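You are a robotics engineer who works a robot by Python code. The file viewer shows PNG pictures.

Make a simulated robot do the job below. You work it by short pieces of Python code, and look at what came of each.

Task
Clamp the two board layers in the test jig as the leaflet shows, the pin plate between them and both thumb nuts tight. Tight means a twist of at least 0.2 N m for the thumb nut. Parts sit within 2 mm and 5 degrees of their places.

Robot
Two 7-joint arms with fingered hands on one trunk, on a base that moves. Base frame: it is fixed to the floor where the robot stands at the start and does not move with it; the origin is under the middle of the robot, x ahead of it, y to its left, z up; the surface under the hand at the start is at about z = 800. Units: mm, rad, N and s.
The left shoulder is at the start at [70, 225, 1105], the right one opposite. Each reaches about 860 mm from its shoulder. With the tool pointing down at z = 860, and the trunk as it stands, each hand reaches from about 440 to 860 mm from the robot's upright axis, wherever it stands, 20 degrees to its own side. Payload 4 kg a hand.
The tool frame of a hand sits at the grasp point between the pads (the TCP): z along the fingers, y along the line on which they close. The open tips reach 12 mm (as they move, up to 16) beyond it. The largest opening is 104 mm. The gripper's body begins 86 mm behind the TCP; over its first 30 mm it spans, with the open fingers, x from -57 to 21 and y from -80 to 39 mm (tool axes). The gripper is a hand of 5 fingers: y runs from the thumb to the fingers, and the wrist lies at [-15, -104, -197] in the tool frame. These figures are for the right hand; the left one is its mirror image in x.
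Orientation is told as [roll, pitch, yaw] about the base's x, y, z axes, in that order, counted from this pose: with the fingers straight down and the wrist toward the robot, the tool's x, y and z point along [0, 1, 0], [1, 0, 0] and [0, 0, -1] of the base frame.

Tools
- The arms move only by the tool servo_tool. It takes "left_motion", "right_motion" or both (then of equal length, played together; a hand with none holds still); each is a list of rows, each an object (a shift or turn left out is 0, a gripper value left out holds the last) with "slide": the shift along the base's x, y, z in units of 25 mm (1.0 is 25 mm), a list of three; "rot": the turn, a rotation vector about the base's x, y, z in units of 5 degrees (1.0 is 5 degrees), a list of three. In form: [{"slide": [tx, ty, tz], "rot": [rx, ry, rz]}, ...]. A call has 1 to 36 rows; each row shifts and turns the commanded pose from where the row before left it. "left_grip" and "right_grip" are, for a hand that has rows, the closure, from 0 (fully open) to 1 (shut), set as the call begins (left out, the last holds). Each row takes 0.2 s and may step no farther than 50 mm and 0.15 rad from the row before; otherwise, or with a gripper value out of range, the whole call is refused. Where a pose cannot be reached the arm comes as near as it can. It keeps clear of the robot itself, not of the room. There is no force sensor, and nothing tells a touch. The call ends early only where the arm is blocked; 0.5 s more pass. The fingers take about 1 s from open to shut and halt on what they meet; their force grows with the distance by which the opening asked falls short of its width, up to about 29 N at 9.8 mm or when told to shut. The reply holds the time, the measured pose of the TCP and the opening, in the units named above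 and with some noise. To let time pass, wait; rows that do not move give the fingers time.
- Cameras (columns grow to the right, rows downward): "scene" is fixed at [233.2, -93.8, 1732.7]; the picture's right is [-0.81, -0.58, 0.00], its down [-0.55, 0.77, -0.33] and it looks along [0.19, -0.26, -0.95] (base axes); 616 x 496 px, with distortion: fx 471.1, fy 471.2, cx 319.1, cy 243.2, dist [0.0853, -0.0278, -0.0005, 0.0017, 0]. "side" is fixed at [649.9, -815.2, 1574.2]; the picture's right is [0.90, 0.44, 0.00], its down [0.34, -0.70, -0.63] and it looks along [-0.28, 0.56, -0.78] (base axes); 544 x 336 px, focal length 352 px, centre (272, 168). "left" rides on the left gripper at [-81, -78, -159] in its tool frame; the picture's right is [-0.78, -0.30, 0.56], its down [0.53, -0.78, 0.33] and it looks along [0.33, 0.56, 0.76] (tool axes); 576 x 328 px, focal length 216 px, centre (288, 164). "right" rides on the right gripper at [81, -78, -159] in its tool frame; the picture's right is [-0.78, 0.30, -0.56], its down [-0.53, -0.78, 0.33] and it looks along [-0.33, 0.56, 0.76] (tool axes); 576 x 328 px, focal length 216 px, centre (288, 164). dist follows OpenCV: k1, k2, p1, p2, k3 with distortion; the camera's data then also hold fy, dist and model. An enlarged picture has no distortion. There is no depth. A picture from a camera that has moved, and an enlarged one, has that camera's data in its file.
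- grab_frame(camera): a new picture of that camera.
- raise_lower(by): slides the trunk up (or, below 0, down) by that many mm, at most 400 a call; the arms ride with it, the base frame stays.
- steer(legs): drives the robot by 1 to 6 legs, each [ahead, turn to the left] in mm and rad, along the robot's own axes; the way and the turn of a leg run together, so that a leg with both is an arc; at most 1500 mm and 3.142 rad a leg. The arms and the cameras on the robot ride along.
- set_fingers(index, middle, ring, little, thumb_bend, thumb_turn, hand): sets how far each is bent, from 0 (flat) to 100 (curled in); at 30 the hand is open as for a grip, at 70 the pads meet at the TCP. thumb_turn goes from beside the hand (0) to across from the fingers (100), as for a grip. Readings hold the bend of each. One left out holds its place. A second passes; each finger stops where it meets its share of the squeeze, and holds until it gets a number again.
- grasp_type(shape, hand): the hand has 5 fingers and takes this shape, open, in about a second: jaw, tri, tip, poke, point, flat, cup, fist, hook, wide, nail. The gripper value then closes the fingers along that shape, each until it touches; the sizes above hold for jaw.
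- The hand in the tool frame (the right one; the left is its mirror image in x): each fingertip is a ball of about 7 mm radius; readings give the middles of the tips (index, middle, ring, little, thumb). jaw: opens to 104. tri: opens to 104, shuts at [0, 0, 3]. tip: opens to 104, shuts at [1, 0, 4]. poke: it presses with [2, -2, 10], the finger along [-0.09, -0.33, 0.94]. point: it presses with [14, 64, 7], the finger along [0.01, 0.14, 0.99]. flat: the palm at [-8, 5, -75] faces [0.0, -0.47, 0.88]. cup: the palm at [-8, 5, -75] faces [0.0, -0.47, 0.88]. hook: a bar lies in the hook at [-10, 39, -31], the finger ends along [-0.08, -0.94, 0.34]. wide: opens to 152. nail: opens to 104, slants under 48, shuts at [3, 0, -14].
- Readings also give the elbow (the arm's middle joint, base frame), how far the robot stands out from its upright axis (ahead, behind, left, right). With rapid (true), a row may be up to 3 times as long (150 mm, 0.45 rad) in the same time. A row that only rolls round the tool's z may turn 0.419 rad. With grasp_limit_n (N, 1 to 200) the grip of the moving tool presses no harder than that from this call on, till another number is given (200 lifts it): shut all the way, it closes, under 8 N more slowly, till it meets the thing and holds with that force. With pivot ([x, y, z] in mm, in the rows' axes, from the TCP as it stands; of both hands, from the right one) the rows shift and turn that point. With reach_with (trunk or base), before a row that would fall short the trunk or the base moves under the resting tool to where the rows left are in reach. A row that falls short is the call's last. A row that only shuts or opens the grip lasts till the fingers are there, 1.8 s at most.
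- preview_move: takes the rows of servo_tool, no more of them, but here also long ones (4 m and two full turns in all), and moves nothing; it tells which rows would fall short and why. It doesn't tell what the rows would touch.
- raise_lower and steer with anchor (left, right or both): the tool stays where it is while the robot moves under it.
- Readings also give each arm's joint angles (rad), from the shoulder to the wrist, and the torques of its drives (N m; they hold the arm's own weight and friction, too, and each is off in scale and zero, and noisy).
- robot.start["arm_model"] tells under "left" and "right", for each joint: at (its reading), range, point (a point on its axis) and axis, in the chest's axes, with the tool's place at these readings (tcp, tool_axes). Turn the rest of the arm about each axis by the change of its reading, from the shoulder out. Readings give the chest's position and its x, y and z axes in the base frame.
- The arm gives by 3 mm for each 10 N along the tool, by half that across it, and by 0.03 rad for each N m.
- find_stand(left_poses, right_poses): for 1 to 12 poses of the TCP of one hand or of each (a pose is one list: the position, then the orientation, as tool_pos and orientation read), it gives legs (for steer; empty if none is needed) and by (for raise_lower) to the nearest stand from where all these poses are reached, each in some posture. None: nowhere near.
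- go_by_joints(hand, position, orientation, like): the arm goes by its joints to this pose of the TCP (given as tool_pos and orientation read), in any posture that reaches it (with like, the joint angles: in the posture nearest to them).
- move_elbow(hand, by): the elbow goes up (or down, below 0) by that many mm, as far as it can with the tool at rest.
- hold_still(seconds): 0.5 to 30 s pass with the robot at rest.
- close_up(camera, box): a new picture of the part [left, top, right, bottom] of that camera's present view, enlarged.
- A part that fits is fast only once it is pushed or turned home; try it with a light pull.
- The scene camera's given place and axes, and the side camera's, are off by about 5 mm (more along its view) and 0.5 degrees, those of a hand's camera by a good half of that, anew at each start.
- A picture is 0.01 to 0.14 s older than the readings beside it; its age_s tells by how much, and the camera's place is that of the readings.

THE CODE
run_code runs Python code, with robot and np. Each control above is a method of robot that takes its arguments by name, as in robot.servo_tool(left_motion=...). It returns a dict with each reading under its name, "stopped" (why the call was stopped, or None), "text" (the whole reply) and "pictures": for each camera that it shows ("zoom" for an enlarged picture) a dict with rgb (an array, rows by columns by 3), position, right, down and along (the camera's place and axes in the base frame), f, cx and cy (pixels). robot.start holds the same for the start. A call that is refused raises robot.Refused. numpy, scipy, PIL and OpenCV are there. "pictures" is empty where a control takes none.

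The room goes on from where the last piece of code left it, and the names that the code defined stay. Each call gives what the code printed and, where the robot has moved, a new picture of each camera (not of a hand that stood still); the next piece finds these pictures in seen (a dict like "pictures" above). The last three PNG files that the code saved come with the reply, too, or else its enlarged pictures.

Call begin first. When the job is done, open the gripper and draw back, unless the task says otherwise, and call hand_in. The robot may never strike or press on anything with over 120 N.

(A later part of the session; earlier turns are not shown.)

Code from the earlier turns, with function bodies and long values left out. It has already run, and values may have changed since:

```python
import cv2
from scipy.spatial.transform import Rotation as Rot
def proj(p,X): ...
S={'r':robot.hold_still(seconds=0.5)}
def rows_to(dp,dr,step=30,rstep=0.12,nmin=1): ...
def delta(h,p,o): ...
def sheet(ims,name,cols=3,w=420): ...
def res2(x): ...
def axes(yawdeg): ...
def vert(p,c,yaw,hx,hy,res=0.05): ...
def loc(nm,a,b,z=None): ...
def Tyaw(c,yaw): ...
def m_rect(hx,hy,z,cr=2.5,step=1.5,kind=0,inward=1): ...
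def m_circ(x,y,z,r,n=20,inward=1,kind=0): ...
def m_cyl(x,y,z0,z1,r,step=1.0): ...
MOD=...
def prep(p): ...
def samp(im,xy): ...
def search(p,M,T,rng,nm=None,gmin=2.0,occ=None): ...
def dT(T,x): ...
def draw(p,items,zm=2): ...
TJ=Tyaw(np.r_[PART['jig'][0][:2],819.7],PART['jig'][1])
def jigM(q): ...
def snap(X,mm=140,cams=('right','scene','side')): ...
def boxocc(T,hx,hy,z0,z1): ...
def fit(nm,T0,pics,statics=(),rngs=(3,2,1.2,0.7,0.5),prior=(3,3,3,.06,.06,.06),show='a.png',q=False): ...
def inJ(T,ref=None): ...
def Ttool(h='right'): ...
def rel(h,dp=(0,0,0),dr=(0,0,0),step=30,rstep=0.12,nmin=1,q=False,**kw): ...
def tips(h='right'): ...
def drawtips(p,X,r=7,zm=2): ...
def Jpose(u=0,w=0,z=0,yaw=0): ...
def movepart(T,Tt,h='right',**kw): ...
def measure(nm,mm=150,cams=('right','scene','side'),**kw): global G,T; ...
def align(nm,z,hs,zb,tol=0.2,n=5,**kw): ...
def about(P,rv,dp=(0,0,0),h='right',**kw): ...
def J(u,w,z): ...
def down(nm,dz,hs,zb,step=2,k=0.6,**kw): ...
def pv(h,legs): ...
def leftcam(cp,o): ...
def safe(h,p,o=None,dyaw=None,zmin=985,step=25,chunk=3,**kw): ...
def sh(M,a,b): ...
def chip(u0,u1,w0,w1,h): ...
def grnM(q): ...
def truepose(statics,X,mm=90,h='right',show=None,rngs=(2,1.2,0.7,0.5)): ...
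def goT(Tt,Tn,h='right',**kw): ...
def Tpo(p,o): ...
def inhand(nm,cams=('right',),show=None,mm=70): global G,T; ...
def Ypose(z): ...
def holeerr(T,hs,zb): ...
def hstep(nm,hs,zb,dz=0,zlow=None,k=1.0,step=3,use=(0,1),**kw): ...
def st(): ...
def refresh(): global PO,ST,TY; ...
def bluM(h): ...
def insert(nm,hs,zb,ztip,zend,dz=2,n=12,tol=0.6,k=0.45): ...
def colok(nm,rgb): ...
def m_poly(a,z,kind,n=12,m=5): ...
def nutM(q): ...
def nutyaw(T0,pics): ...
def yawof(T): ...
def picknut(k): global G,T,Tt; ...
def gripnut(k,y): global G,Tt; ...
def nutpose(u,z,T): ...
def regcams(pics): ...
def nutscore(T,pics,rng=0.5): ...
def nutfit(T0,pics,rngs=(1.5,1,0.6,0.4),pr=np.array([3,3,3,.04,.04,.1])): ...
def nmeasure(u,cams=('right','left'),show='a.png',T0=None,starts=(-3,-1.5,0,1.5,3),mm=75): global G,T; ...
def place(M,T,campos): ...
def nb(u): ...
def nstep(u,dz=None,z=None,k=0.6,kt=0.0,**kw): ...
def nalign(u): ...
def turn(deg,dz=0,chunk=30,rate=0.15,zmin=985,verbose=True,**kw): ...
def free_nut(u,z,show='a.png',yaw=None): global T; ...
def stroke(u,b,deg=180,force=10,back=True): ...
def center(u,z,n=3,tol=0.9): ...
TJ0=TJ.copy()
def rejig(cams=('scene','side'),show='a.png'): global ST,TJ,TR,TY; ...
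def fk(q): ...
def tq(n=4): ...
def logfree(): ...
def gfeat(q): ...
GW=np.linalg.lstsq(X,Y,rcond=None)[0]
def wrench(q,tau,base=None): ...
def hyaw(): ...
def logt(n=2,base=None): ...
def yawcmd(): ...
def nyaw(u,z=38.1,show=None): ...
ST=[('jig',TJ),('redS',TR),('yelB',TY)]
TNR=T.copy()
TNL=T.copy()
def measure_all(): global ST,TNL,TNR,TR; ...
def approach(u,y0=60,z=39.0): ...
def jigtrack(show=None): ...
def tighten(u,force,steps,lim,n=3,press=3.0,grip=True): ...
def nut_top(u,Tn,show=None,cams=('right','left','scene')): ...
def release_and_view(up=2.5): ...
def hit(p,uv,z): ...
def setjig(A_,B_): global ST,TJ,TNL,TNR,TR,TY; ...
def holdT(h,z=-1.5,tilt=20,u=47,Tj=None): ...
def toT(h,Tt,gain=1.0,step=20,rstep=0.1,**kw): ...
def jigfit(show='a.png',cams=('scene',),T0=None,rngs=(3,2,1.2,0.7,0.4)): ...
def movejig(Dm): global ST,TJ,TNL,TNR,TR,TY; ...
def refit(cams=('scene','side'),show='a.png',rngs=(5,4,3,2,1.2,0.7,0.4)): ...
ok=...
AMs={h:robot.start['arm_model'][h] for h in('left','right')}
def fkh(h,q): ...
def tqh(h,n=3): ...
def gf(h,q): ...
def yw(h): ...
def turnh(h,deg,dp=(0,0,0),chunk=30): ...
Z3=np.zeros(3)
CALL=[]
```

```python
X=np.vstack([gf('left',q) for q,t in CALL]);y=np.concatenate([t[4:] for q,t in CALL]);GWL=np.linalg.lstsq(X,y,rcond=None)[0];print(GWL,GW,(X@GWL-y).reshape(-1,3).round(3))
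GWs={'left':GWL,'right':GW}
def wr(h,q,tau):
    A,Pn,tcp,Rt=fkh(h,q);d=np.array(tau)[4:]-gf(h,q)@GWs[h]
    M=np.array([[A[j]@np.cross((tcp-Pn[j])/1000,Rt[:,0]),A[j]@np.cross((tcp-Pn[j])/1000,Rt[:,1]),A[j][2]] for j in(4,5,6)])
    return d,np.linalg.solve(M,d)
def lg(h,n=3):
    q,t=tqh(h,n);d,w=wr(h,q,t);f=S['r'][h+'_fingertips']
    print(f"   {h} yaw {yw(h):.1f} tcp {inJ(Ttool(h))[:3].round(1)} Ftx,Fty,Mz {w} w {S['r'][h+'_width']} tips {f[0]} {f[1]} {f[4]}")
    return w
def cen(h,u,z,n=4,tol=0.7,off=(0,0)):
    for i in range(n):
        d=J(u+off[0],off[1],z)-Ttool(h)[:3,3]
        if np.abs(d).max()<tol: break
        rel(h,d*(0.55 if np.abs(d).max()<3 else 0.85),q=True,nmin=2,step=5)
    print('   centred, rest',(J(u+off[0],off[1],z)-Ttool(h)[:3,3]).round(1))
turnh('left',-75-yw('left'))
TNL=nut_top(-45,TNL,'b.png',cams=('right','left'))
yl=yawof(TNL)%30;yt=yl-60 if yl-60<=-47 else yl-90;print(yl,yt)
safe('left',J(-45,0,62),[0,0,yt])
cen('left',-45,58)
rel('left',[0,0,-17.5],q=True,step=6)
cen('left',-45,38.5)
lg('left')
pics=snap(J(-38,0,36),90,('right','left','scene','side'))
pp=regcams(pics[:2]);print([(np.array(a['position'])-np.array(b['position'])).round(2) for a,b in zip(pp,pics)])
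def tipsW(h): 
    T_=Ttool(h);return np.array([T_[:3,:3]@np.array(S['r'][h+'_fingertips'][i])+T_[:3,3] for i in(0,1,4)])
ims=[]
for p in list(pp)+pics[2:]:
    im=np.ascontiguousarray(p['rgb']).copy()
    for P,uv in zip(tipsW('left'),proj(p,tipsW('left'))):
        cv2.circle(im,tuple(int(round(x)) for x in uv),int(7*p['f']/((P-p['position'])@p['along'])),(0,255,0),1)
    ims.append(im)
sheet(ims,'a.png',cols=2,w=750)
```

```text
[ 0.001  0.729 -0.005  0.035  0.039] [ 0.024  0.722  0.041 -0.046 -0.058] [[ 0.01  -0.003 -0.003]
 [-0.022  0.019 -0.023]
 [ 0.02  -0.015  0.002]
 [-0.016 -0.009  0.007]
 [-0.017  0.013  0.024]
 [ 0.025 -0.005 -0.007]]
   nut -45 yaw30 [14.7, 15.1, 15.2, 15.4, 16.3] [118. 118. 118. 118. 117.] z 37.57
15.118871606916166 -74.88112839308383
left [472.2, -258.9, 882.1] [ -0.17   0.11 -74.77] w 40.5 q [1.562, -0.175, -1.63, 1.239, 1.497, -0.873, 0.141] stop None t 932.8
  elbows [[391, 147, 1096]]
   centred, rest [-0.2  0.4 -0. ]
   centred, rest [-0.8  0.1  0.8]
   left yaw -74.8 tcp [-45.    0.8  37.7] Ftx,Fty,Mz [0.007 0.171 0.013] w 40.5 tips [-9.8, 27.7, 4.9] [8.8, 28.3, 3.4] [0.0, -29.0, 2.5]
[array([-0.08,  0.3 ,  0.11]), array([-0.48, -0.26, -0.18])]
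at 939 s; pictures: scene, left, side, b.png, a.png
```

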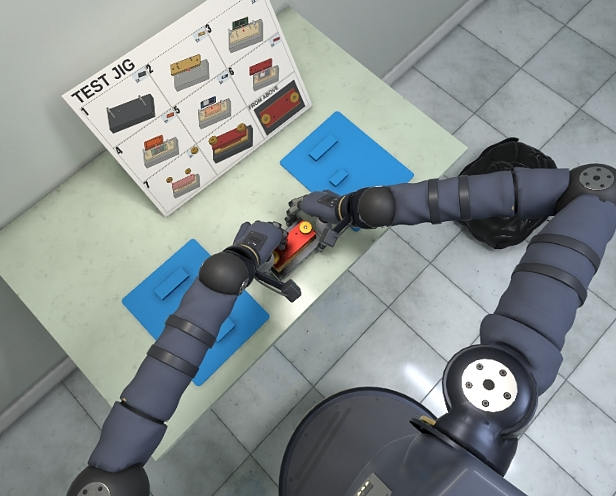

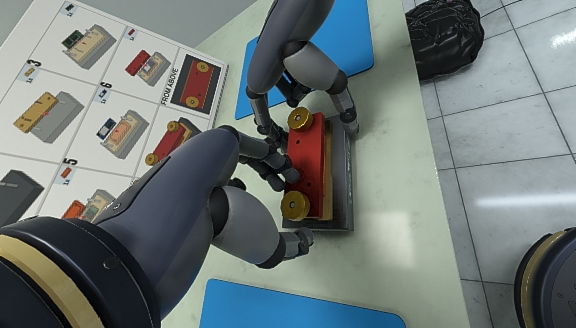

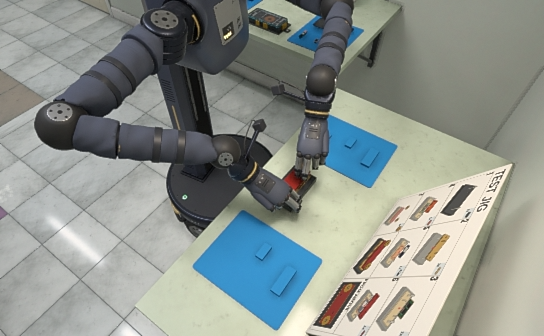

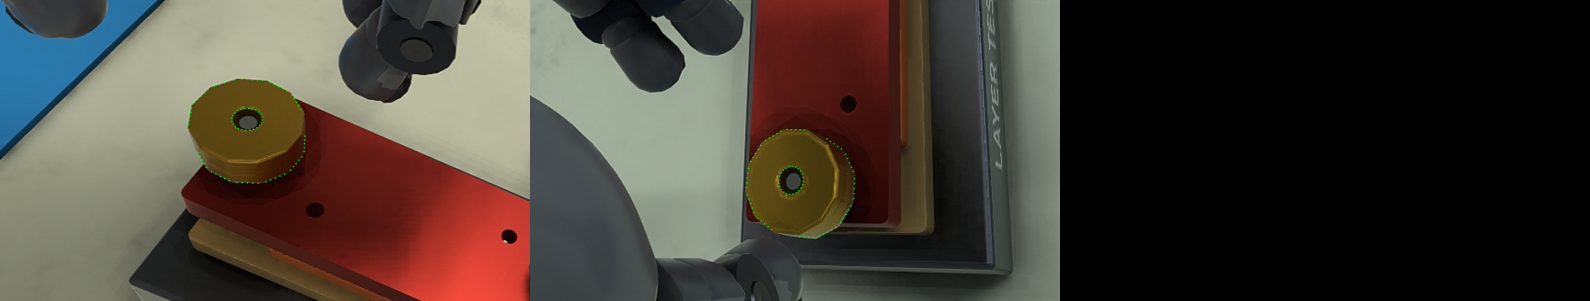

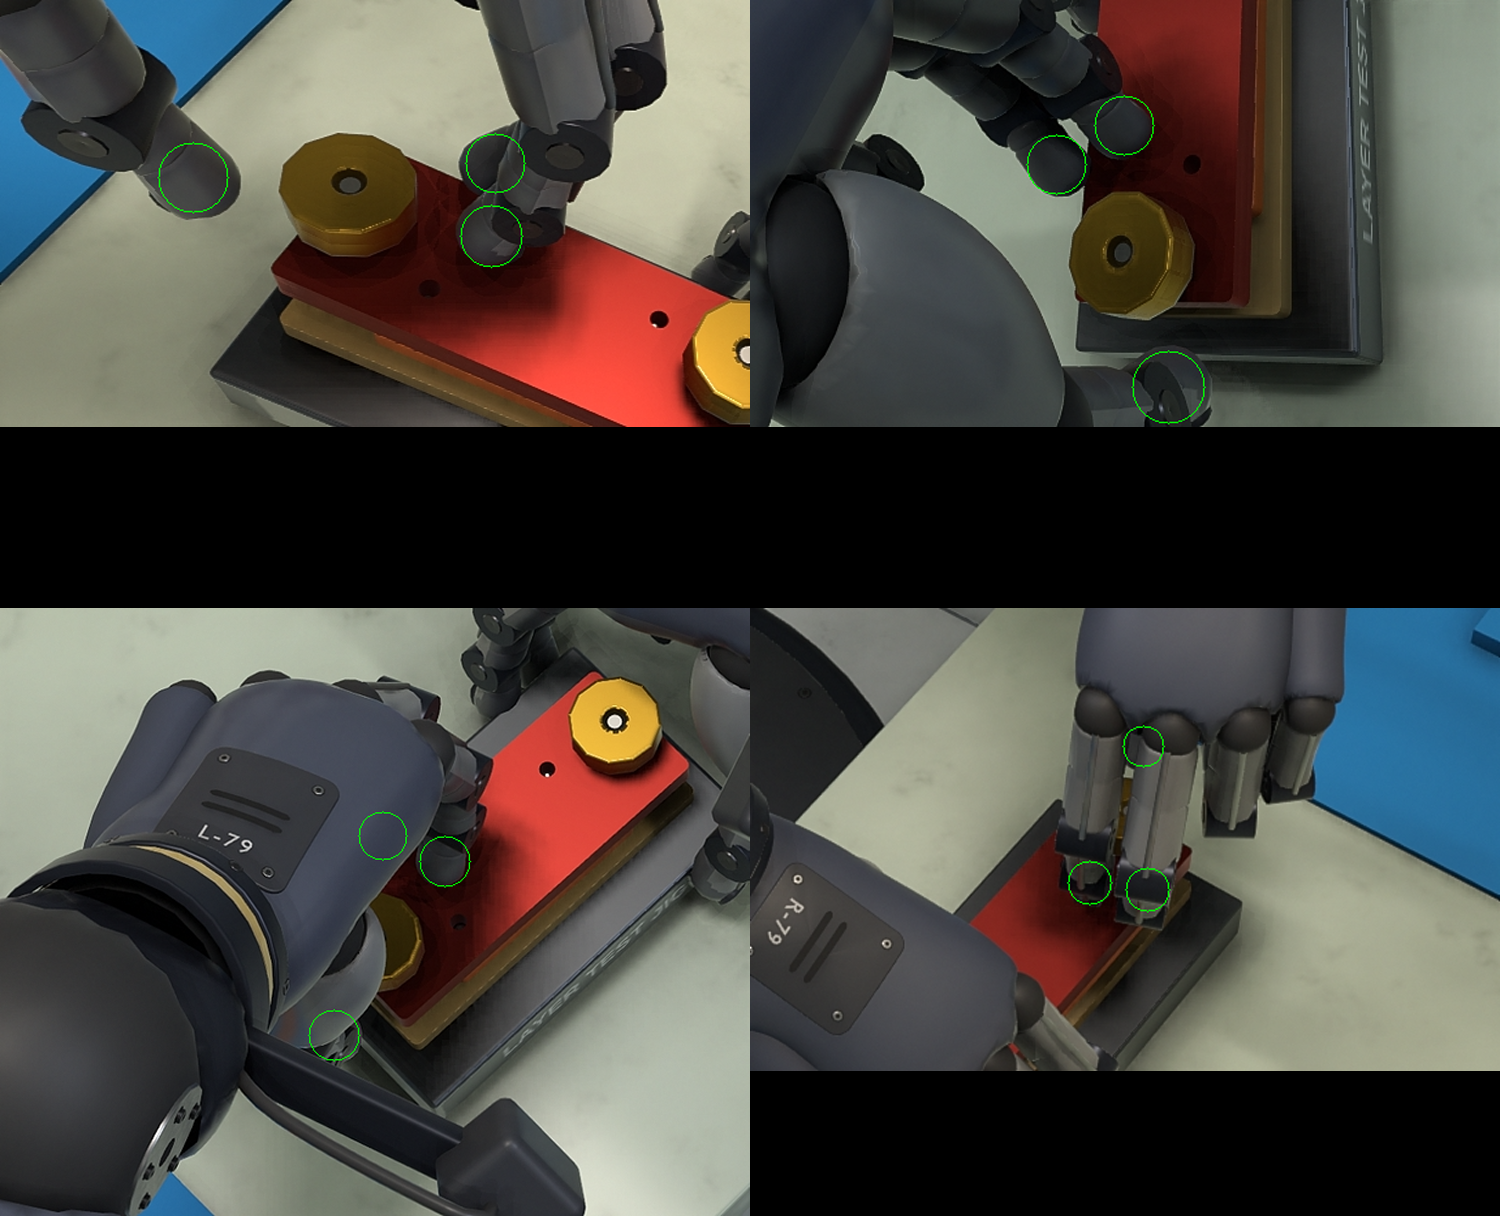

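```python
def nyh(h,u,show=None,z=None):
    global TNL,TNR
    Tn=TNL if u<0 else TNR
    pics=regcams(snap(J(u*0.85,0,36),75,('right','left')))
    T0=Jpose(u,0,inJ(Tn)[2],0);T0,a=nutyaw(T0,pics)
    T1=nutfit(T0,pics,pr=np.array([.3,.3,.2,.005,.005,.1]));y=yawof(T1)%30
    print(f"      nut yaw30 {y:.1f} minus hand {(y-yw(h)+15)%30-15:.1f} pos {inJ(T1)[:3].round(2)} score {nutscore(T1,pics).round()}")
    if show: sheet([draw(p,[(MOD['nut'],T1,(0,255,0))]+[(MOD[sn],Ts,(0,128,255)) for sn,Ts in ST]) for p in pics],show,cols=2,w=800)
    return y
def gripok(h):
    f=np.array(S['r'][h+'_fingertips'])
    return abs(f[0,0]-f[1,0])<25.5 and min(f[0,1],f[1,1])>9.5 and f[4,1]<-13.5 and abs(f[4,0])<5.5
def tight(h,u,force,ymin,lim,step=7.5,grip=True):
    if grip:
        rel(h,q=True,**{h+'_grip':1.0},grasp_limit_n=force);lg(h);nyh(h,u)
    L=[]
    while yw(h)-step>ymin:
        ok=turnh(h,-step);w=lg(h);d=refit(show=None,rngs=(3,2,1.2,0.7,0.4));y=nyh(h,u,'b.png');L.append((yw(h),w[2],y))
        t=inJ(TJ,TJ0)
        if not ok or not gripok(h) or abs(w[2])>lim or np.hypot(*t[:2])>4 or abs(t[5])>4: print('   stop');break
    return L
cen('left',-45,38.3,n=2)
rel('right',[0,0,-1.5],q=True,nmin=2)
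refit(show=None)
L=tight('left',-45,25,-114,0.36)
```

```text
centred, rest [0.1 0.2 0.2]
      jig step [ 0.05 -0.02 -0.06] total [-0.32  0.74 -1.12] red vs pred [0.12 0.01 0.05]
   left yaw -74.7 tcp [-44.7  -0.3  38. ] Ftx,Fty,Mz [ 0.547  0.658 -0.028] w 15.2 tips [-9.2, 13.0, 3.9] [8.6, 14.8, 4.0] [-0.4, -17.1, 3.2]
      nut yaw30 14.9 minus hand -0.4 pos [-45.15  -0.1   37.43] score [50. 13.]
   left yaw -82.2 tcp [-44.5  -0.4  38.3] Ftx,Fty,Mz [ 2.049  3.352 -0.081] w 14.3 tips [-8.1, 13.1, 4.6] [9.1, 14.8, 4.0] [-1.0, -16.5, 2.6]
      jig step [0.01 0.04 0.  ] total [-0.31  0.78 -1.12] red vs pred [ 0.13 -0.07  0.17]
      nut yaw30 15.8 minus hand 8.0 pos [-45.08  -0.15  37.56] score [45. 48.]
   left yaw -89.5 tcp [-44.7   0.1  38.5] Ftx,Fty,Mz [ 2.299  2.077 -0.196] w 14.0 tips [-7.4, 12.7, 4.1] [10.0, 14.0, 3.7] [-1.1, -16.2, 3.2]
      jig step [-0.06  0.34 -0.56] total [-0.37  1.11 -1.68] red vs pred [ 0.13 -0.03  0.16]
      nut yaw30 14.4 minus hand 13.9 pos [-45.04  -0.12  37.59] score [44. 45.]
   left yaw -97.2 tcp [-45.   -3.9  37.8] Ftx,Fty,Mz [ 3.747  2.998 -0.244] w 13.5 tips [-8.7, 9.2, 3.8] [8.8, 16.4, 3.1] [1.8, -16.1, 1.7]
      jig step [-0.29  1.39 -2.06] total [-0.62  2.51 -3.75] red vs pred [ 0.1  -0.03  0.12]
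      nut yaw30 12.2 minus hand -10.5 pos [-45.05  -0.15  37.55] score [34. 44.]
   stop
at 950 s; pictures: scene, left, side, b.png
```

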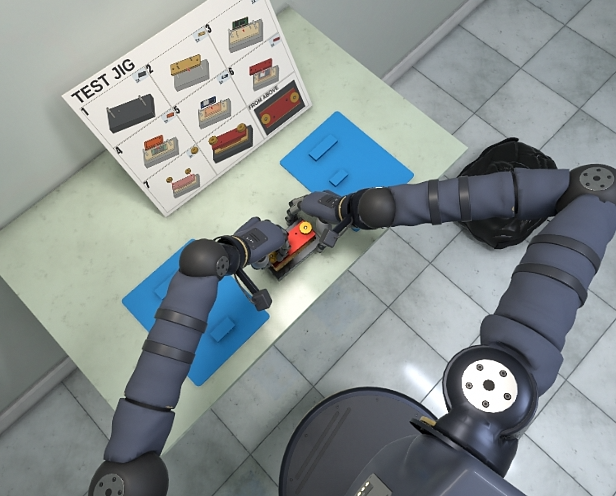

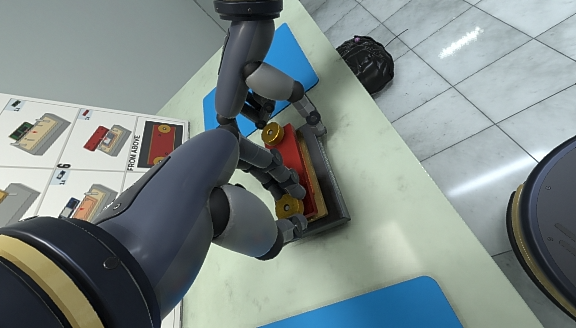

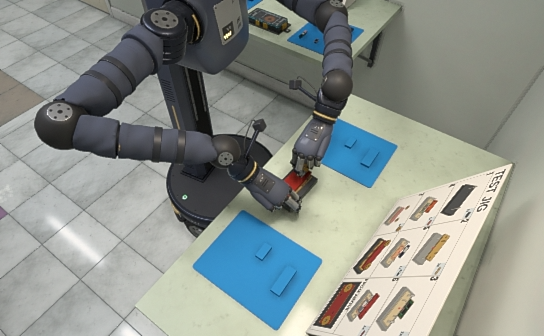

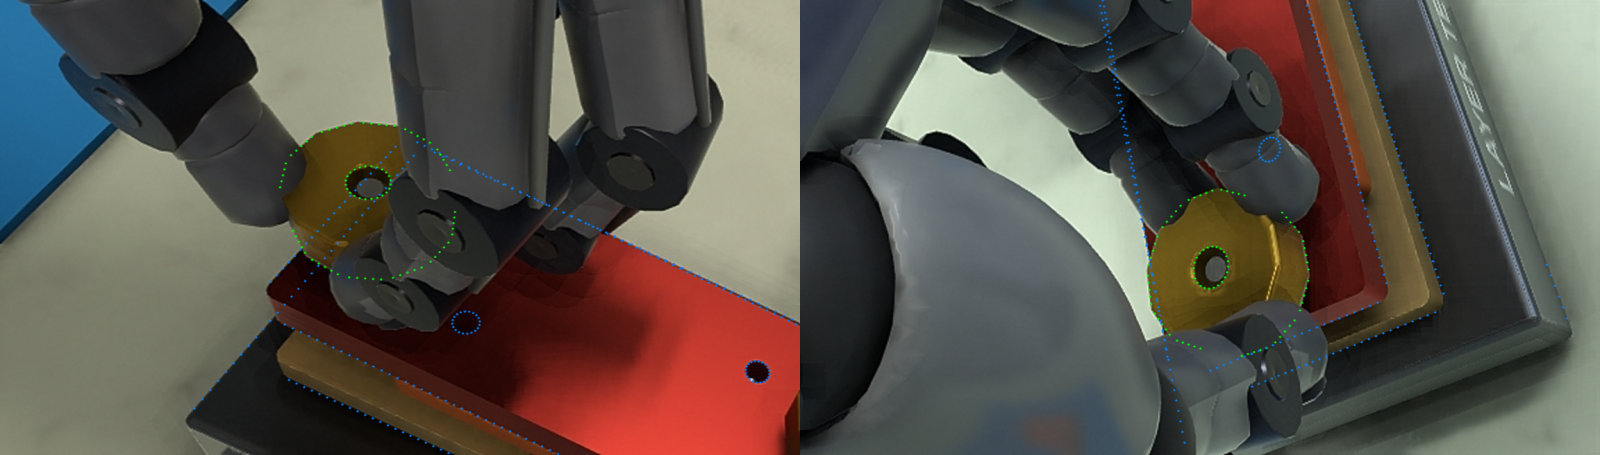

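```python
rel('left',left_grip=0.6,q=True,nmin=2)
lg('left');refit(show=None)
turnh('left',-60-yw('left'))
refit()
TNL=nut_top(-45,TNL,'b.png',cams=('right','left'))
print(inJ(Ttool()),S['r']['right_fingertips'])
```

```text
left yaw -97.6 tcp [-45.3  -4.2  38.3] Ftx,Fty,Mz [-0.134 -0.099  0.008] w 42.2 tips [-8.8, 28.9, 2.7] [9.2, 27.9, 4.3] [-0.1, -29.5, 2.9]
      jig step [-0.01 -0.01  0.23] total [-0.63  2.5  -3.52] red vs pred [ 0.09 -0.01  0.15]
      jig step [ 0.08 -0.01  0.4 ] total [-0.55  2.49 -3.12] red vs pred [ 0.08 -0.05  0.2 ]
   nut -45 yaw30 [12.9, 13.1, 13.1, 13.2, 13.3] [133. 133. 133. 133. 133.] z 37.68
[  45.759   -0.779   -1.936    1.971 -159.902    0.443] [[7.7, 42.2, 3.8], [-8.3, 41.6, 3.3], [-24.4, -4.3, -65.5], [-36.4, -4.9, -71.0], [0.8, -40.1, 2.6]]
at 955 s; pictures: scene, left, side, a.png, b.png
```

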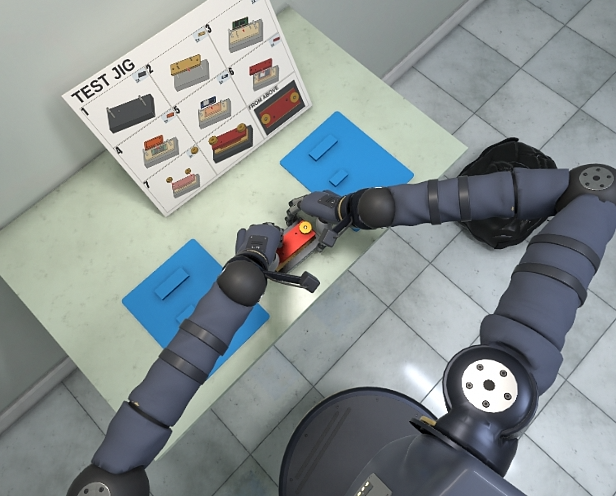

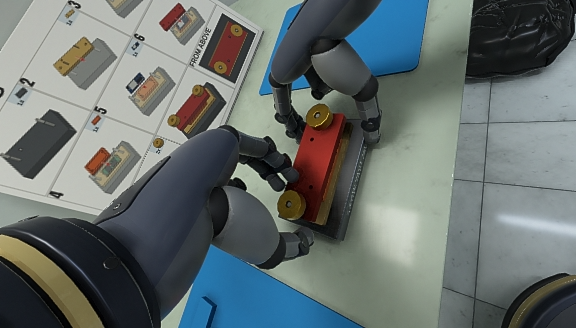

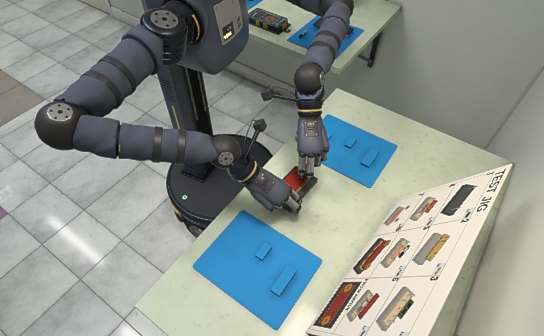

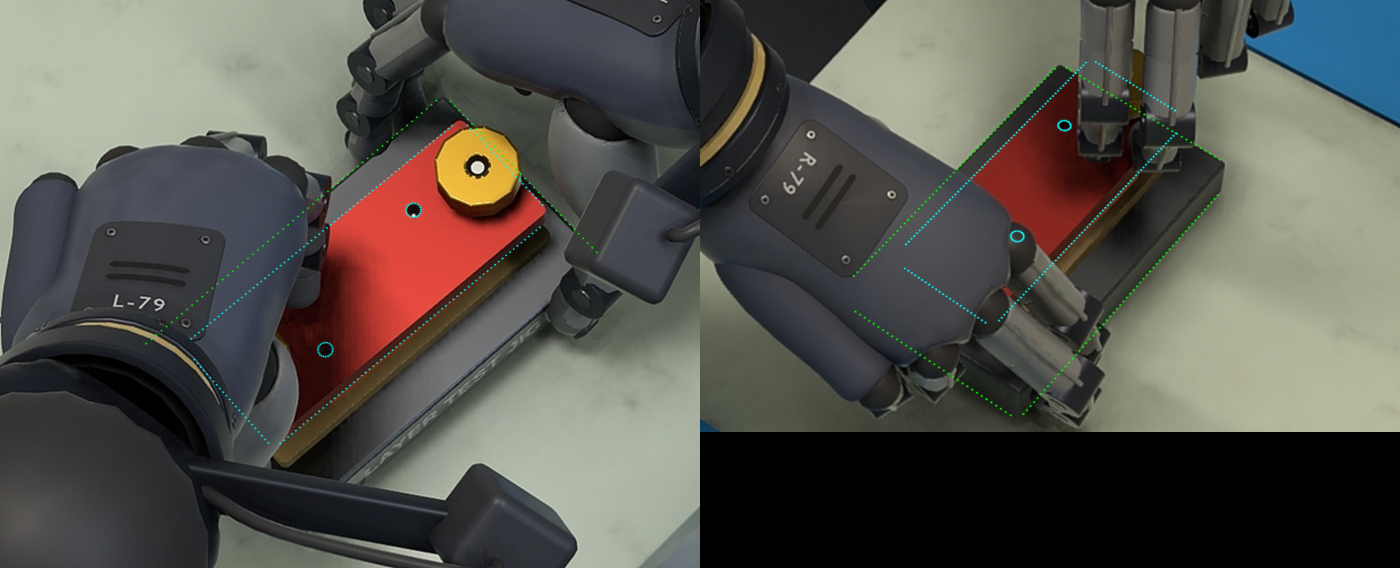

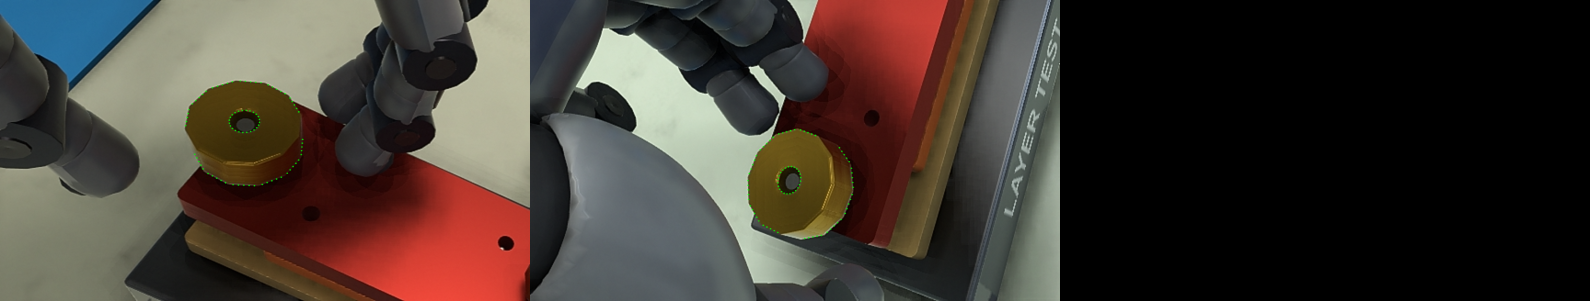

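```python
def cen2(h,u,z,ox=1.5,n=4,tol=0.6):
    for i in range(n):
        d=J(u,0,z)+Ttool(h)[:3,0]*ox-Ttool(h)[:3,3]
        if np.abs(d).max()<tol: break
        rel(h,d*(0.55 if np.abs(d).max()<3 else 0.85),q=True,nmin=2,step=5)
    print('   centred, rest',(J(u,0,z)+Ttool(h)[:3,0]*ox-Ttool(h)[:3,3]).round(1))
def lg(h,n=3):
    W=[];r=S['r'];W.append(wr(h,np.array(r[h+'_joint angles']),r[h+'_joint torques'])[1])
    for i in range(n-1):
        q,t=tqh(h,1);W.append(wr(h,q,t)[1])
    W=np.array(W);w=W.mean(0);f=S['r'][h+'_fingertips'];T_=Ttool(h)
    nut=T_[:3,:3].T@(J(-45 if inJ(T_)[0]<0 else 45,0,33.5)-T_[:3,3])
    print(f"   {h} yaw {yw(h):.1f} nut in tool {nut.round(1)} F {w[:2].round(1)} Mz {W[:,2].round(2)} w {S['r'][h+'_width']} tips {f[0]} {f[1]} {f[4]}")
    return w
def tight(h,u,force,ymin,lim,step=15,grip=True,ox=1.5,push=0.0):
    if grip:
        rel(h,q=True,**{h+'_grip':1.0},grasp_limit_n=force);lg(h);nyh(h,u)
    L=[]
    while yw(h)-step>ymin:
        T_=Ttool(h);rv=np.radians([0,0,-step]);P=T_[:3,3]-T_[:3,0]*ox
        dp=Rot.from_rotvec(rv).apply(T_[:3,3]-P)+P-T_[:3,3]+T_[:3,0]*push
        r=rel(h,dp,rv,rstep=0.14,q=True);w=lg(h);d=refit(show=None,rngs=(3,2,1.2,0.7,0.4));y=nyh(h,u,'b.png');L.append((yw(h),w[2],y))
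        t=inJ(TJ,TJ0)
        if r['stopped'] or not gripok(h) or abs(w[2])>lim or np.hypot(*t[:2])>6 or abs(t[5])>6: print('   stop');break
    return L
print(robot.preview_move(left_motion=rows_to(Z3,np.radians([0,0,11]),25,0.1,1))['text'].split('\n')[0])
turnh('left',-49-yw('left'))
cen2('left',-45,38.0,ox=1.8)
lg('left')
L=tight('left',-45,200,-114,0.40)
```

```text
every row is in reach
   centred, rest [ 0.2 -0.1  0.2]
   left yaw -49.3 nut in tool [-1.8  0.2  4.5] F [-0.1  0.4] Mz [ 0.11  0.04 -0.01] w 42.2 tips [-8.8, 28.9, 2.7] [9.2, 27.9, 4.3] [-0.1, -29.5, 2.9]
   left yaw -49.3 nut in tool [-2.   0.2  4.2] F [-0.4 -0.2] Mz [-0.03  0.08  0.02] w 16.0 tips [-9.0, 14.8, 3.8] [8.9, 12.9, 2.8] [1.3, -16.2, 3.3]
      nut yaw30 13.4 minus hand 2.7 pos [-44.92  -0.23  37.69] score [53. 53.]
   left yaw -63.5 nut in tool [-3.1  0.3  3.6] F [-2.9  1.9] Mz [ 0.01 -0.13 -0.09] w 14.1 tips [-10.4, 15.6, 3.9] [9.7, 11.5, 2.3] [-3.1, -16.0, 1.7]
      jig step [ 0.06 -0.09  0.39] total [-0.49  2.4  -2.74] red vs pred [ 0.15 -0.03  0.13]
      nut yaw30 13.4 minus hand -13.1 pos [-44.8   -0.29  37.8 ] score [49. 51.]
   left yaw -78.6 nut in tool [-2.   1.1  4. ] F [-0.6  3.7] Mz [-0.23 -0.05 -0.19] w 14.6 tips [-8.5, 16.2, 3.7] [11.5, 10.9, 2.6] [-3.2, -15.3, 2.4]
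      jig step [ 0.03 -0.01 -0.02] total [-0.47  2.38 -2.76] red vs pred [ 0.12 -0.02  0.17]
      nut yaw30 13.4 minus hand 2.0 pos [-45.04  -0.12  37.54] score [45. 43.]
   left yaw -94.2 nut in tool [-0.7 -7.3  5.3] F [ -3.7 -12.6] Mz [-0.09 -0.07 -0.09] w 0.6 tips [-10.0, 6.8, 4.3] [8.1, 9.4, 3.1] [8.4, 6.2, -4.1]
      jig step [-0.58 -1.31  2.07] total [-1.11  1.11 -0.69] red vs pred [ 0.11 -0.07  0.13]
      nut yaw30 15.5 minus hand -10.3 pos [-45.12  -0.15  37.53] score [50. 47.]
   stop
at 966 s; pictures: scene, left, side, b.png
```

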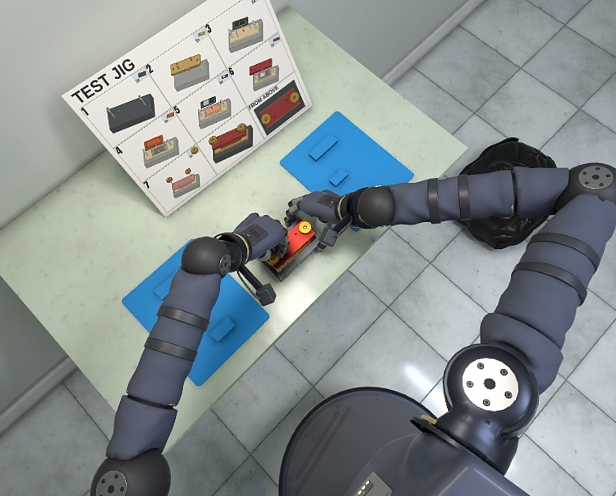

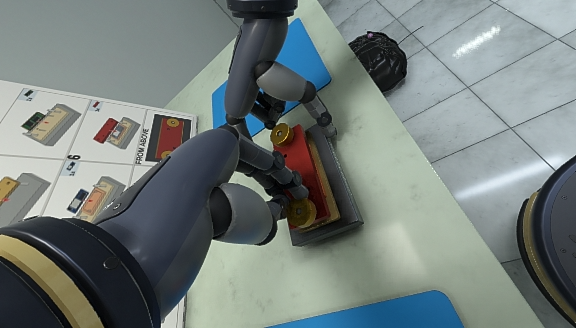

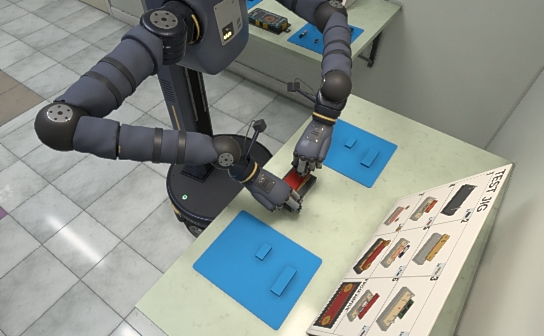

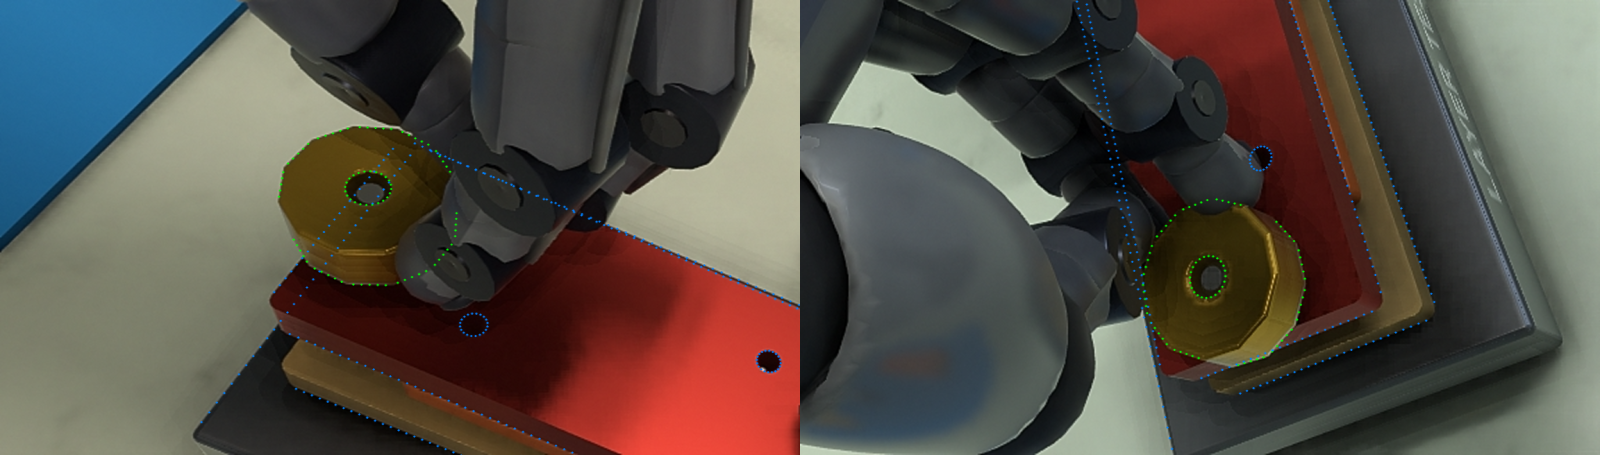

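```python
T_=Ttool('left')
rel('left',T_[:3,1]*16+T_[:3,0]*6,q=True,step=4);lg('left')
rel('left',[0,0,25],q=True,step=8)
rel('left',left_grip=0.6,q=True,nmin=2);lg('left',6)
refit()
for h in ('left','right'):
    Q=[]
    for i in range(8): Q.append(tqh(h,1)[1])
    print(h,np.std(Q,0).round(3))
```

```text
left yaw -94.4 nut in tool [ -6.2 -20.8   3.6] F [ 5.  -3.9] Mz [-0.11 -0.02  0.01] w 0.3 tips [-6.1, -3.7, 0.7] [9.1, 7.5, 4.8] [7.7, 5.4, -3.0]
   left yaw -94.0 nut in tool [ -9.8 -17.2  28.5] F [-0.1 -0. ] Mz [ 0.07 -0.01 -0.01 -0.02  0.06 -0.03] w 40.2 tips [-8.7, 28.2, 4.6] [7.8, 27.7, 4.2] [0.0, -28.5, 3.0]
      jig step [-0.03 -0.03  0.  ] total [-1.14  1.08 -0.69] red vs pred [ 0.13 -0.03  0.05]
left [0.25  0.288 0.277 0.303 0.028 0.048 0.023]
right [0.153 0.206 0.07  0.103 0.039 0.033 0.022]
at 981 s; pictures: scene, left, side, a.png
```

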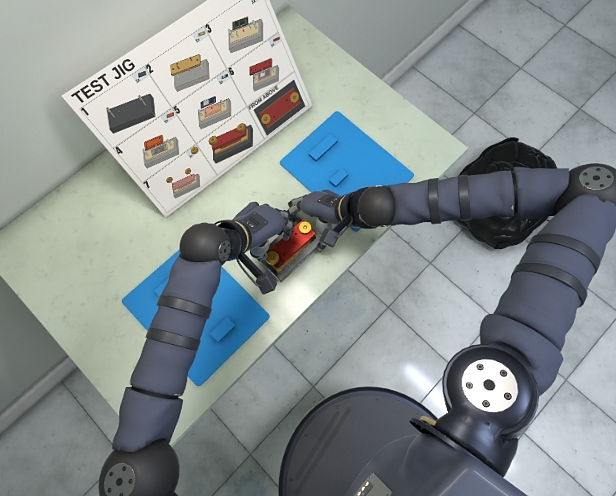

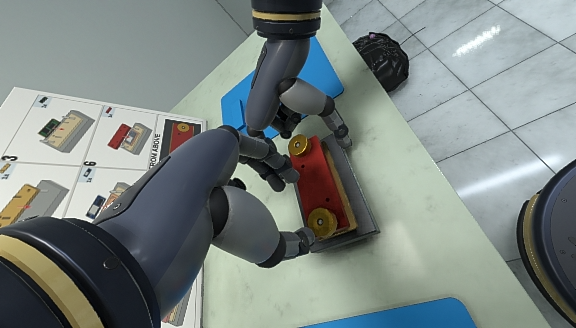

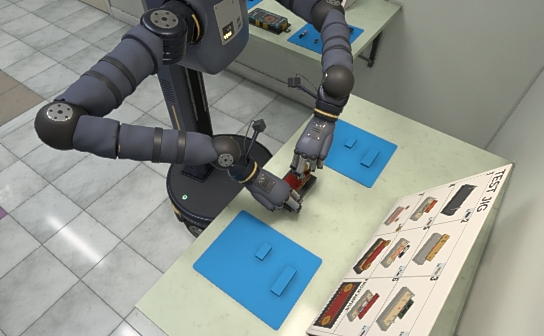

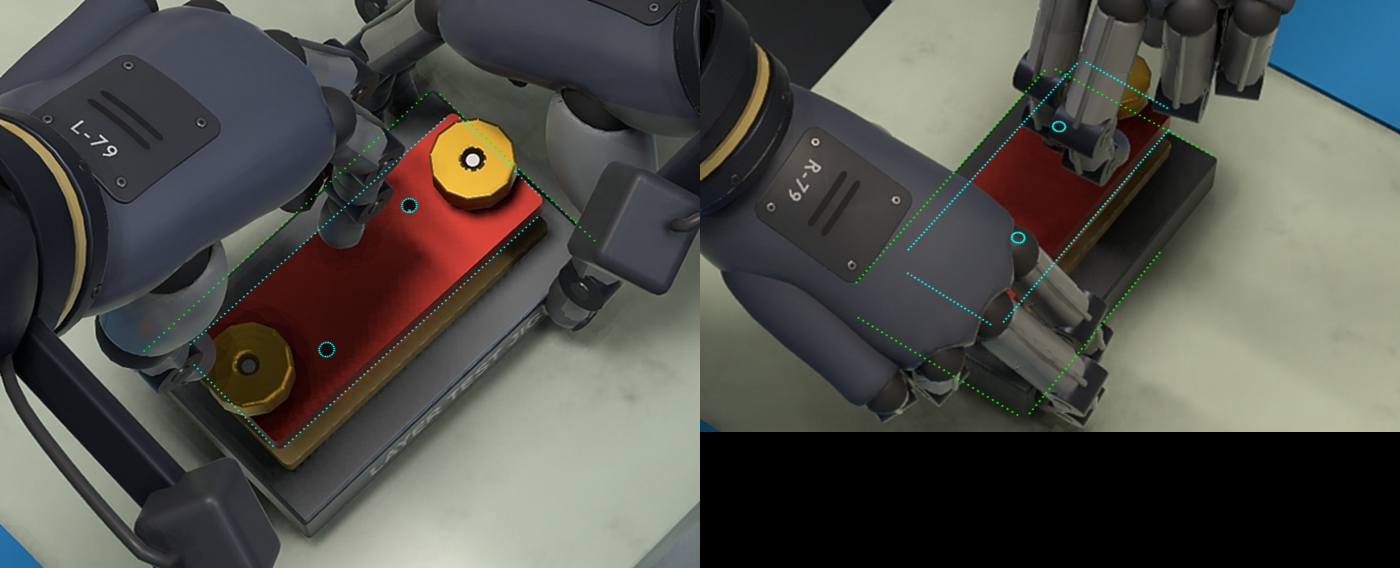

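```python
def relyaw(T_): return (yawof(T_)-yawof(TJ))%30
def quick(h,u,y0,deg,rate=0.3,force=200,ox=0.5,z=37.6,opening=0.62,press=0):
    global TNL,TNR
    turnh(h,y0-yw(h),chunk=45)
    cen2(h,u,z,ox=ox)
    rel(h,q=True,**{h+'_grip':1.0},grasp_limit_n=force);lg(h,1)
    if press: rel(h,[0,0,-press],q=True)
    r=rel(h,Z3,np.radians([0,0,-deg]),rstep=rate,q=True);w=lg(h,3)
    if not gripok(h): print('   GRIP OFF');return False
    rel(h,[0,0,press],q=True,nmin=2,**{h+'_grip':opening})
    refit(show=None,rngs=(3,2,1.2,0.7,0.4))
    turnh(h,(-70 if h=='left' else 55)-yw(h),chunk=60)
    Tn=TNL if u<0 else TNR;a0=relyaw(Tn);z0=inJ(Tn)[2]
    pics=regcams(snap(J(u*0.85,0,36),75,('right','left')))
    T0,a=nutyaw(Jpose(u,0,z0,0),pics)
    T1=nutfit(T0,pics,pr=np.array([.3,.3,.4,.005,.005,.1]))
    print(f"   NUT rel yaw {a0:.1f} -> {relyaw(T1):.1f} (advance mod30 {(a0-relyaw(T1)+3)%30-3:.1f}) z {z0:.2f} -> {inJ(T1)[2]:.2f} score {nutscore(T1,pics).round()} abs yaw30 {yawof(T1)%30:.1f}")
    sheet([draw(p,[(MOD['nut'],T1,(0,255,0))]+[(MOD[sn],Ts,(0,128,255)) for sn,Ts in ST]) for p in pics],'b.png',cols=2,w=800)
    if u<0: TNL=T1
    else: TNR=T1
    return True
safe('left',J(-45,0,62),[0,0,-70]);cen('left',-45,58)
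rel('left',[0,0,-18],q=True,step=6)
TNL=nut_top(-45,TNL,None,cams=('right','left'))
quick('left',-45,-49,45,rate=0.4)
```

```text
left [473.9, -260.1, 882.3] [ -0.11  -0.06 -69.84] w 40.2 q [1.562, -0.176, -1.63, 1.262, 1.414, -0.885, 0.283] stop None t 983.4
  elbows [[384, 135, 1077], [390, 146, 1096]]
   centred, rest [-1.2  0.5  2.4]
   nut -45 yaw30 [15.3, 15.5, 15.5, 15.6, 15.7] [77. 77. 77. 77. 77.] z 37.51
   centred, rest [-0.1  0.2 -0. ]
   left yaw -49.2 nut in tool [-0.1 -0.5  4.1] F [0.  0.4] Mz [0.05] w 16.8 tips [-9.0, 14.7, 4.3] [8.6, 14.9, 4.4] [-0.2, -17.5, 3.3]
   left yaw -93.3 nut in tool [-3.3  1.2  2.9] F [-3.4  4.7] Mz [-0.2  -0.28 -0.32] w 13.1 tips [-8.5, 16.0, 5.4] [11.3, 10.1, 2.7] [-9.1, -14.2, 2.0]
   GRIP OFF
at 992 s; pictures: scene, left, side, 2977_zoom.png, 2979_zoom.png
```

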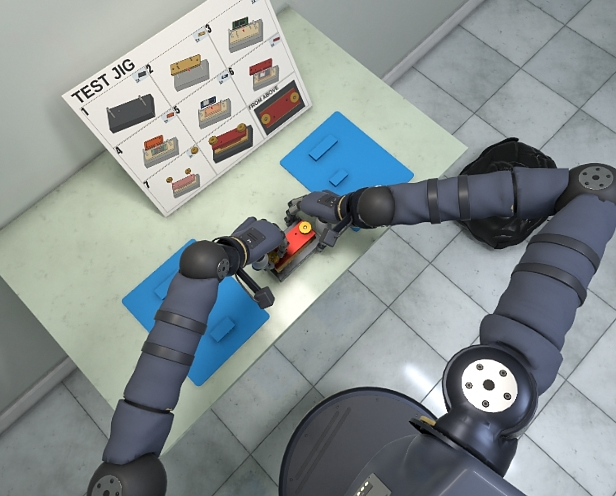

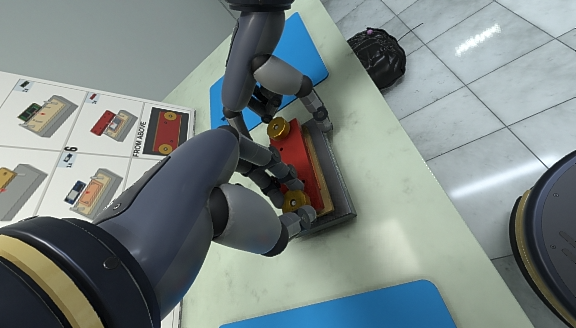

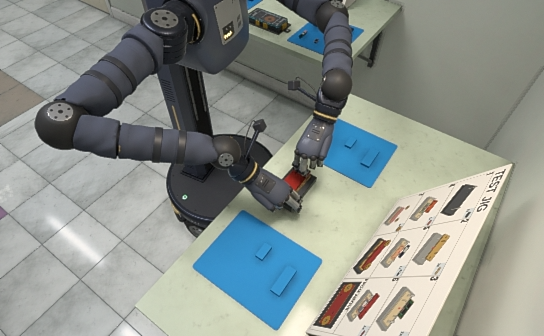

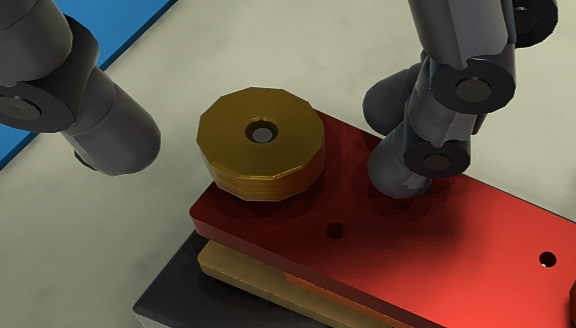

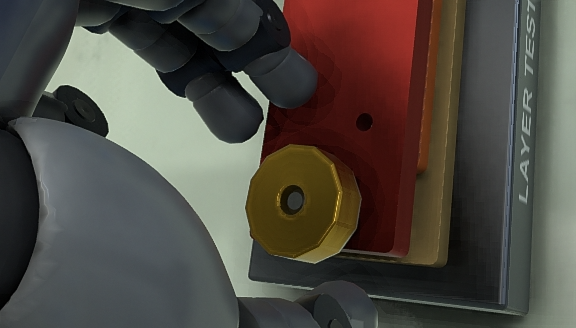

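```python
w=lg('left',8);print(w)
refit(show=None,rngs=(3,2,1.2,0.7,0.4));y=nyh('left',-45,'b.png');print('rel',(y-yawof(TJ))%30,'before',relyaw(TNL))
```

```text
left yaw -93.2 nut in tool [-3.3  1.2  2.9] F [-3.3  4.9] Mz [-0.32 -0.24 -0.24 -0.28 -0.34 -0.28 -0.38 -0.32] w 13.1 tips [-8.5, 16.0, 5.4] [11.3, 10.1, 2.7] [-8.8, -12.5, 1.9]
[-3.26   4.878 -0.301]
      jig step [ 0.03 -0.01 -0.11] total [-1.11  1.08 -0.8 ] red vs pred [ 0.12 -0.02  0.17]
      nut yaw30 14.9 minus hand -11.9 pos [-45.01  -0.16  37.59] score [44. 36.]
rel 25.190505298665084 before 25.852852515034982
at 996 s; pictures: scene, side, b.png
```

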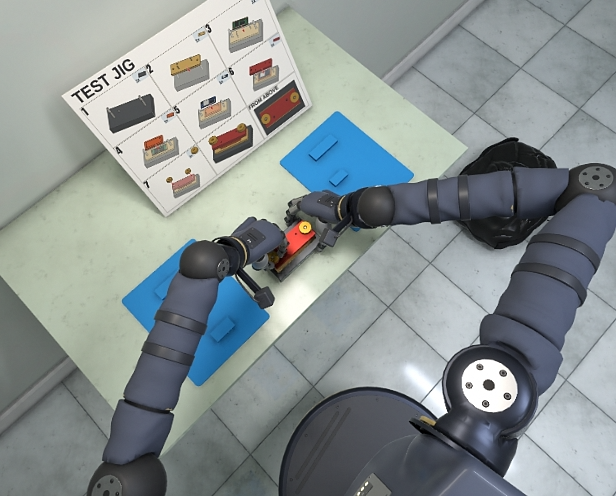

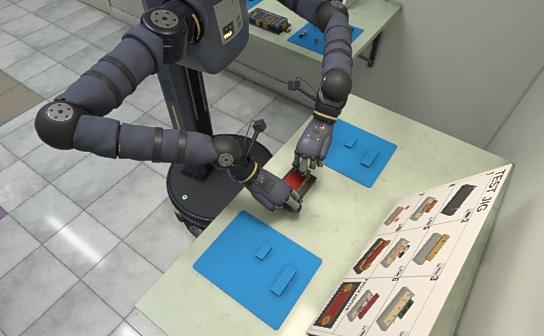

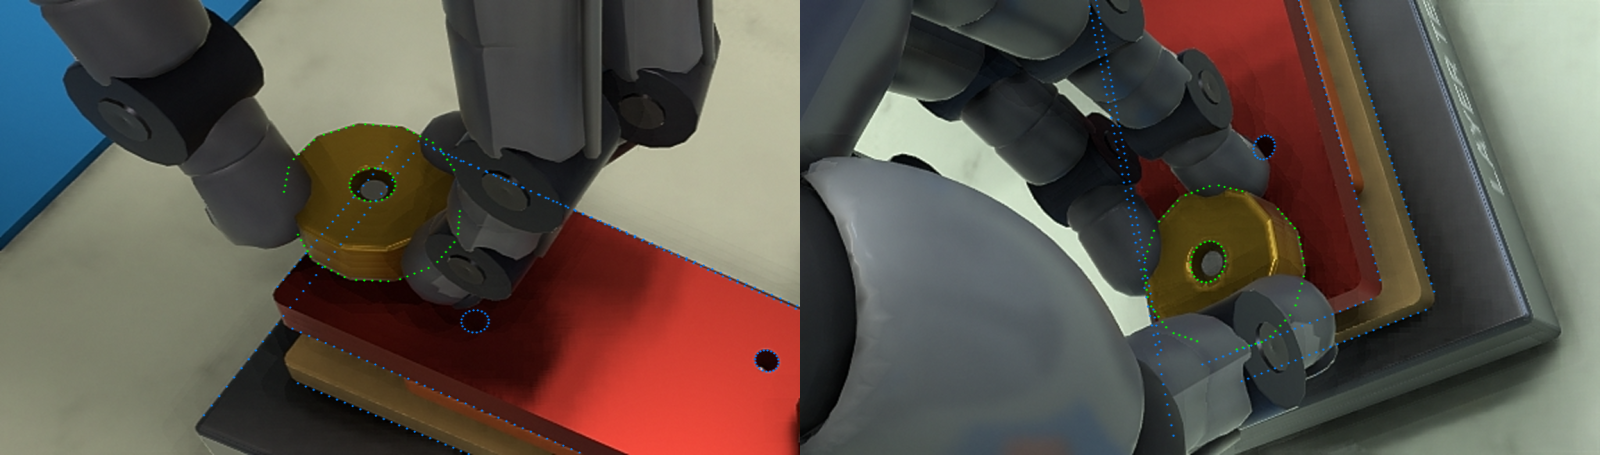

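```python
for i in range(4):
    r=rel('left',Z3,np.radians([0,0,-4.5]),rstep=0.3,q=True);w=lg('left',6);print('   mean',w.round(3))
    refit(show=None,rngs=(3,2,1.2,0.7,0.4));y=nyh('left',-45,'b.png');print('   rel',round((y-yawof(TJ))%30,1))
    f=np.array(S['r']['left_fingertips'])
    if r['stopped'] or f[4,1]>-9.5 or f[1,1]<6 or abs(w[2])>0.45: break
```

```text
left yaw -97.7 nut in tool [-3.6  1.6  3. ] F [-5.   3.7] Mz [-0.48 -0.4  -0.43 -0.43 -0.49 -0.48] w 13.1 tips [-8.5, 16.0, 5.4] [11.3, 10.1, 2.7] [-9.8, -12.6, 2.1]
   mean [-5.046  3.726 -0.449]
      jig step [ 0.02 -0.01 -0.06] total [-1.08  1.07 -0.86] red vs pred [ 0.1  -0.01  0.19]
      nut yaw30 15.0 minus hand -7.4 pos [-45.03  -0.18  37.56] score [43. 32.]
   rel 25.3
   left yaw -102.0 nut in tool [-3.8  1.7  3. ] F [-6.   3.6] Mz [-0.4  -0.48 -0.47 -0.42 -0.44 -0.47] w 13.0 tips [-8.5, 16.0, 5.4] [11.3, 10.1, 2.7] [-9.8, -12.6, 2.1]
   mean [-5.996  3.576 -0.448]
      jig step [ 0.03 -0.01 -0.12] total [-1.05  1.06 -0.98] red vs pred [0.1  0.   0.17]
      nut yaw30 12.0 minus hand -5.9 pos [-44.88  -0.28  37.73] score [47. 36.]
   rel 22.5
   left yaw -106.4 nut in tool [-2.6  1.5  2.8] F [-7.3  3.1] Mz [-0.59 -0.47 -0.51 -0.52 -0.5  -0.48] w 13.0 tips [-8.5, 16.0, 5.4] [11.3, 10.1, 2.7] [-9.8, -12.6, 2.1]
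   mean [-7.307  3.121 -0.512]
      jig step [-0.01 -0.01 -0.01] total [-1.06  1.05 -0.98] red vs pred [ 0.12 -0.01  0.17]
      nut yaw30 9.6 minus hand -4.0 pos [-44.89  -0.25  37.7 ] score [43. 38.]
   rel 20.1
at 1005 s; pictures: scene, left, side, b.png
```

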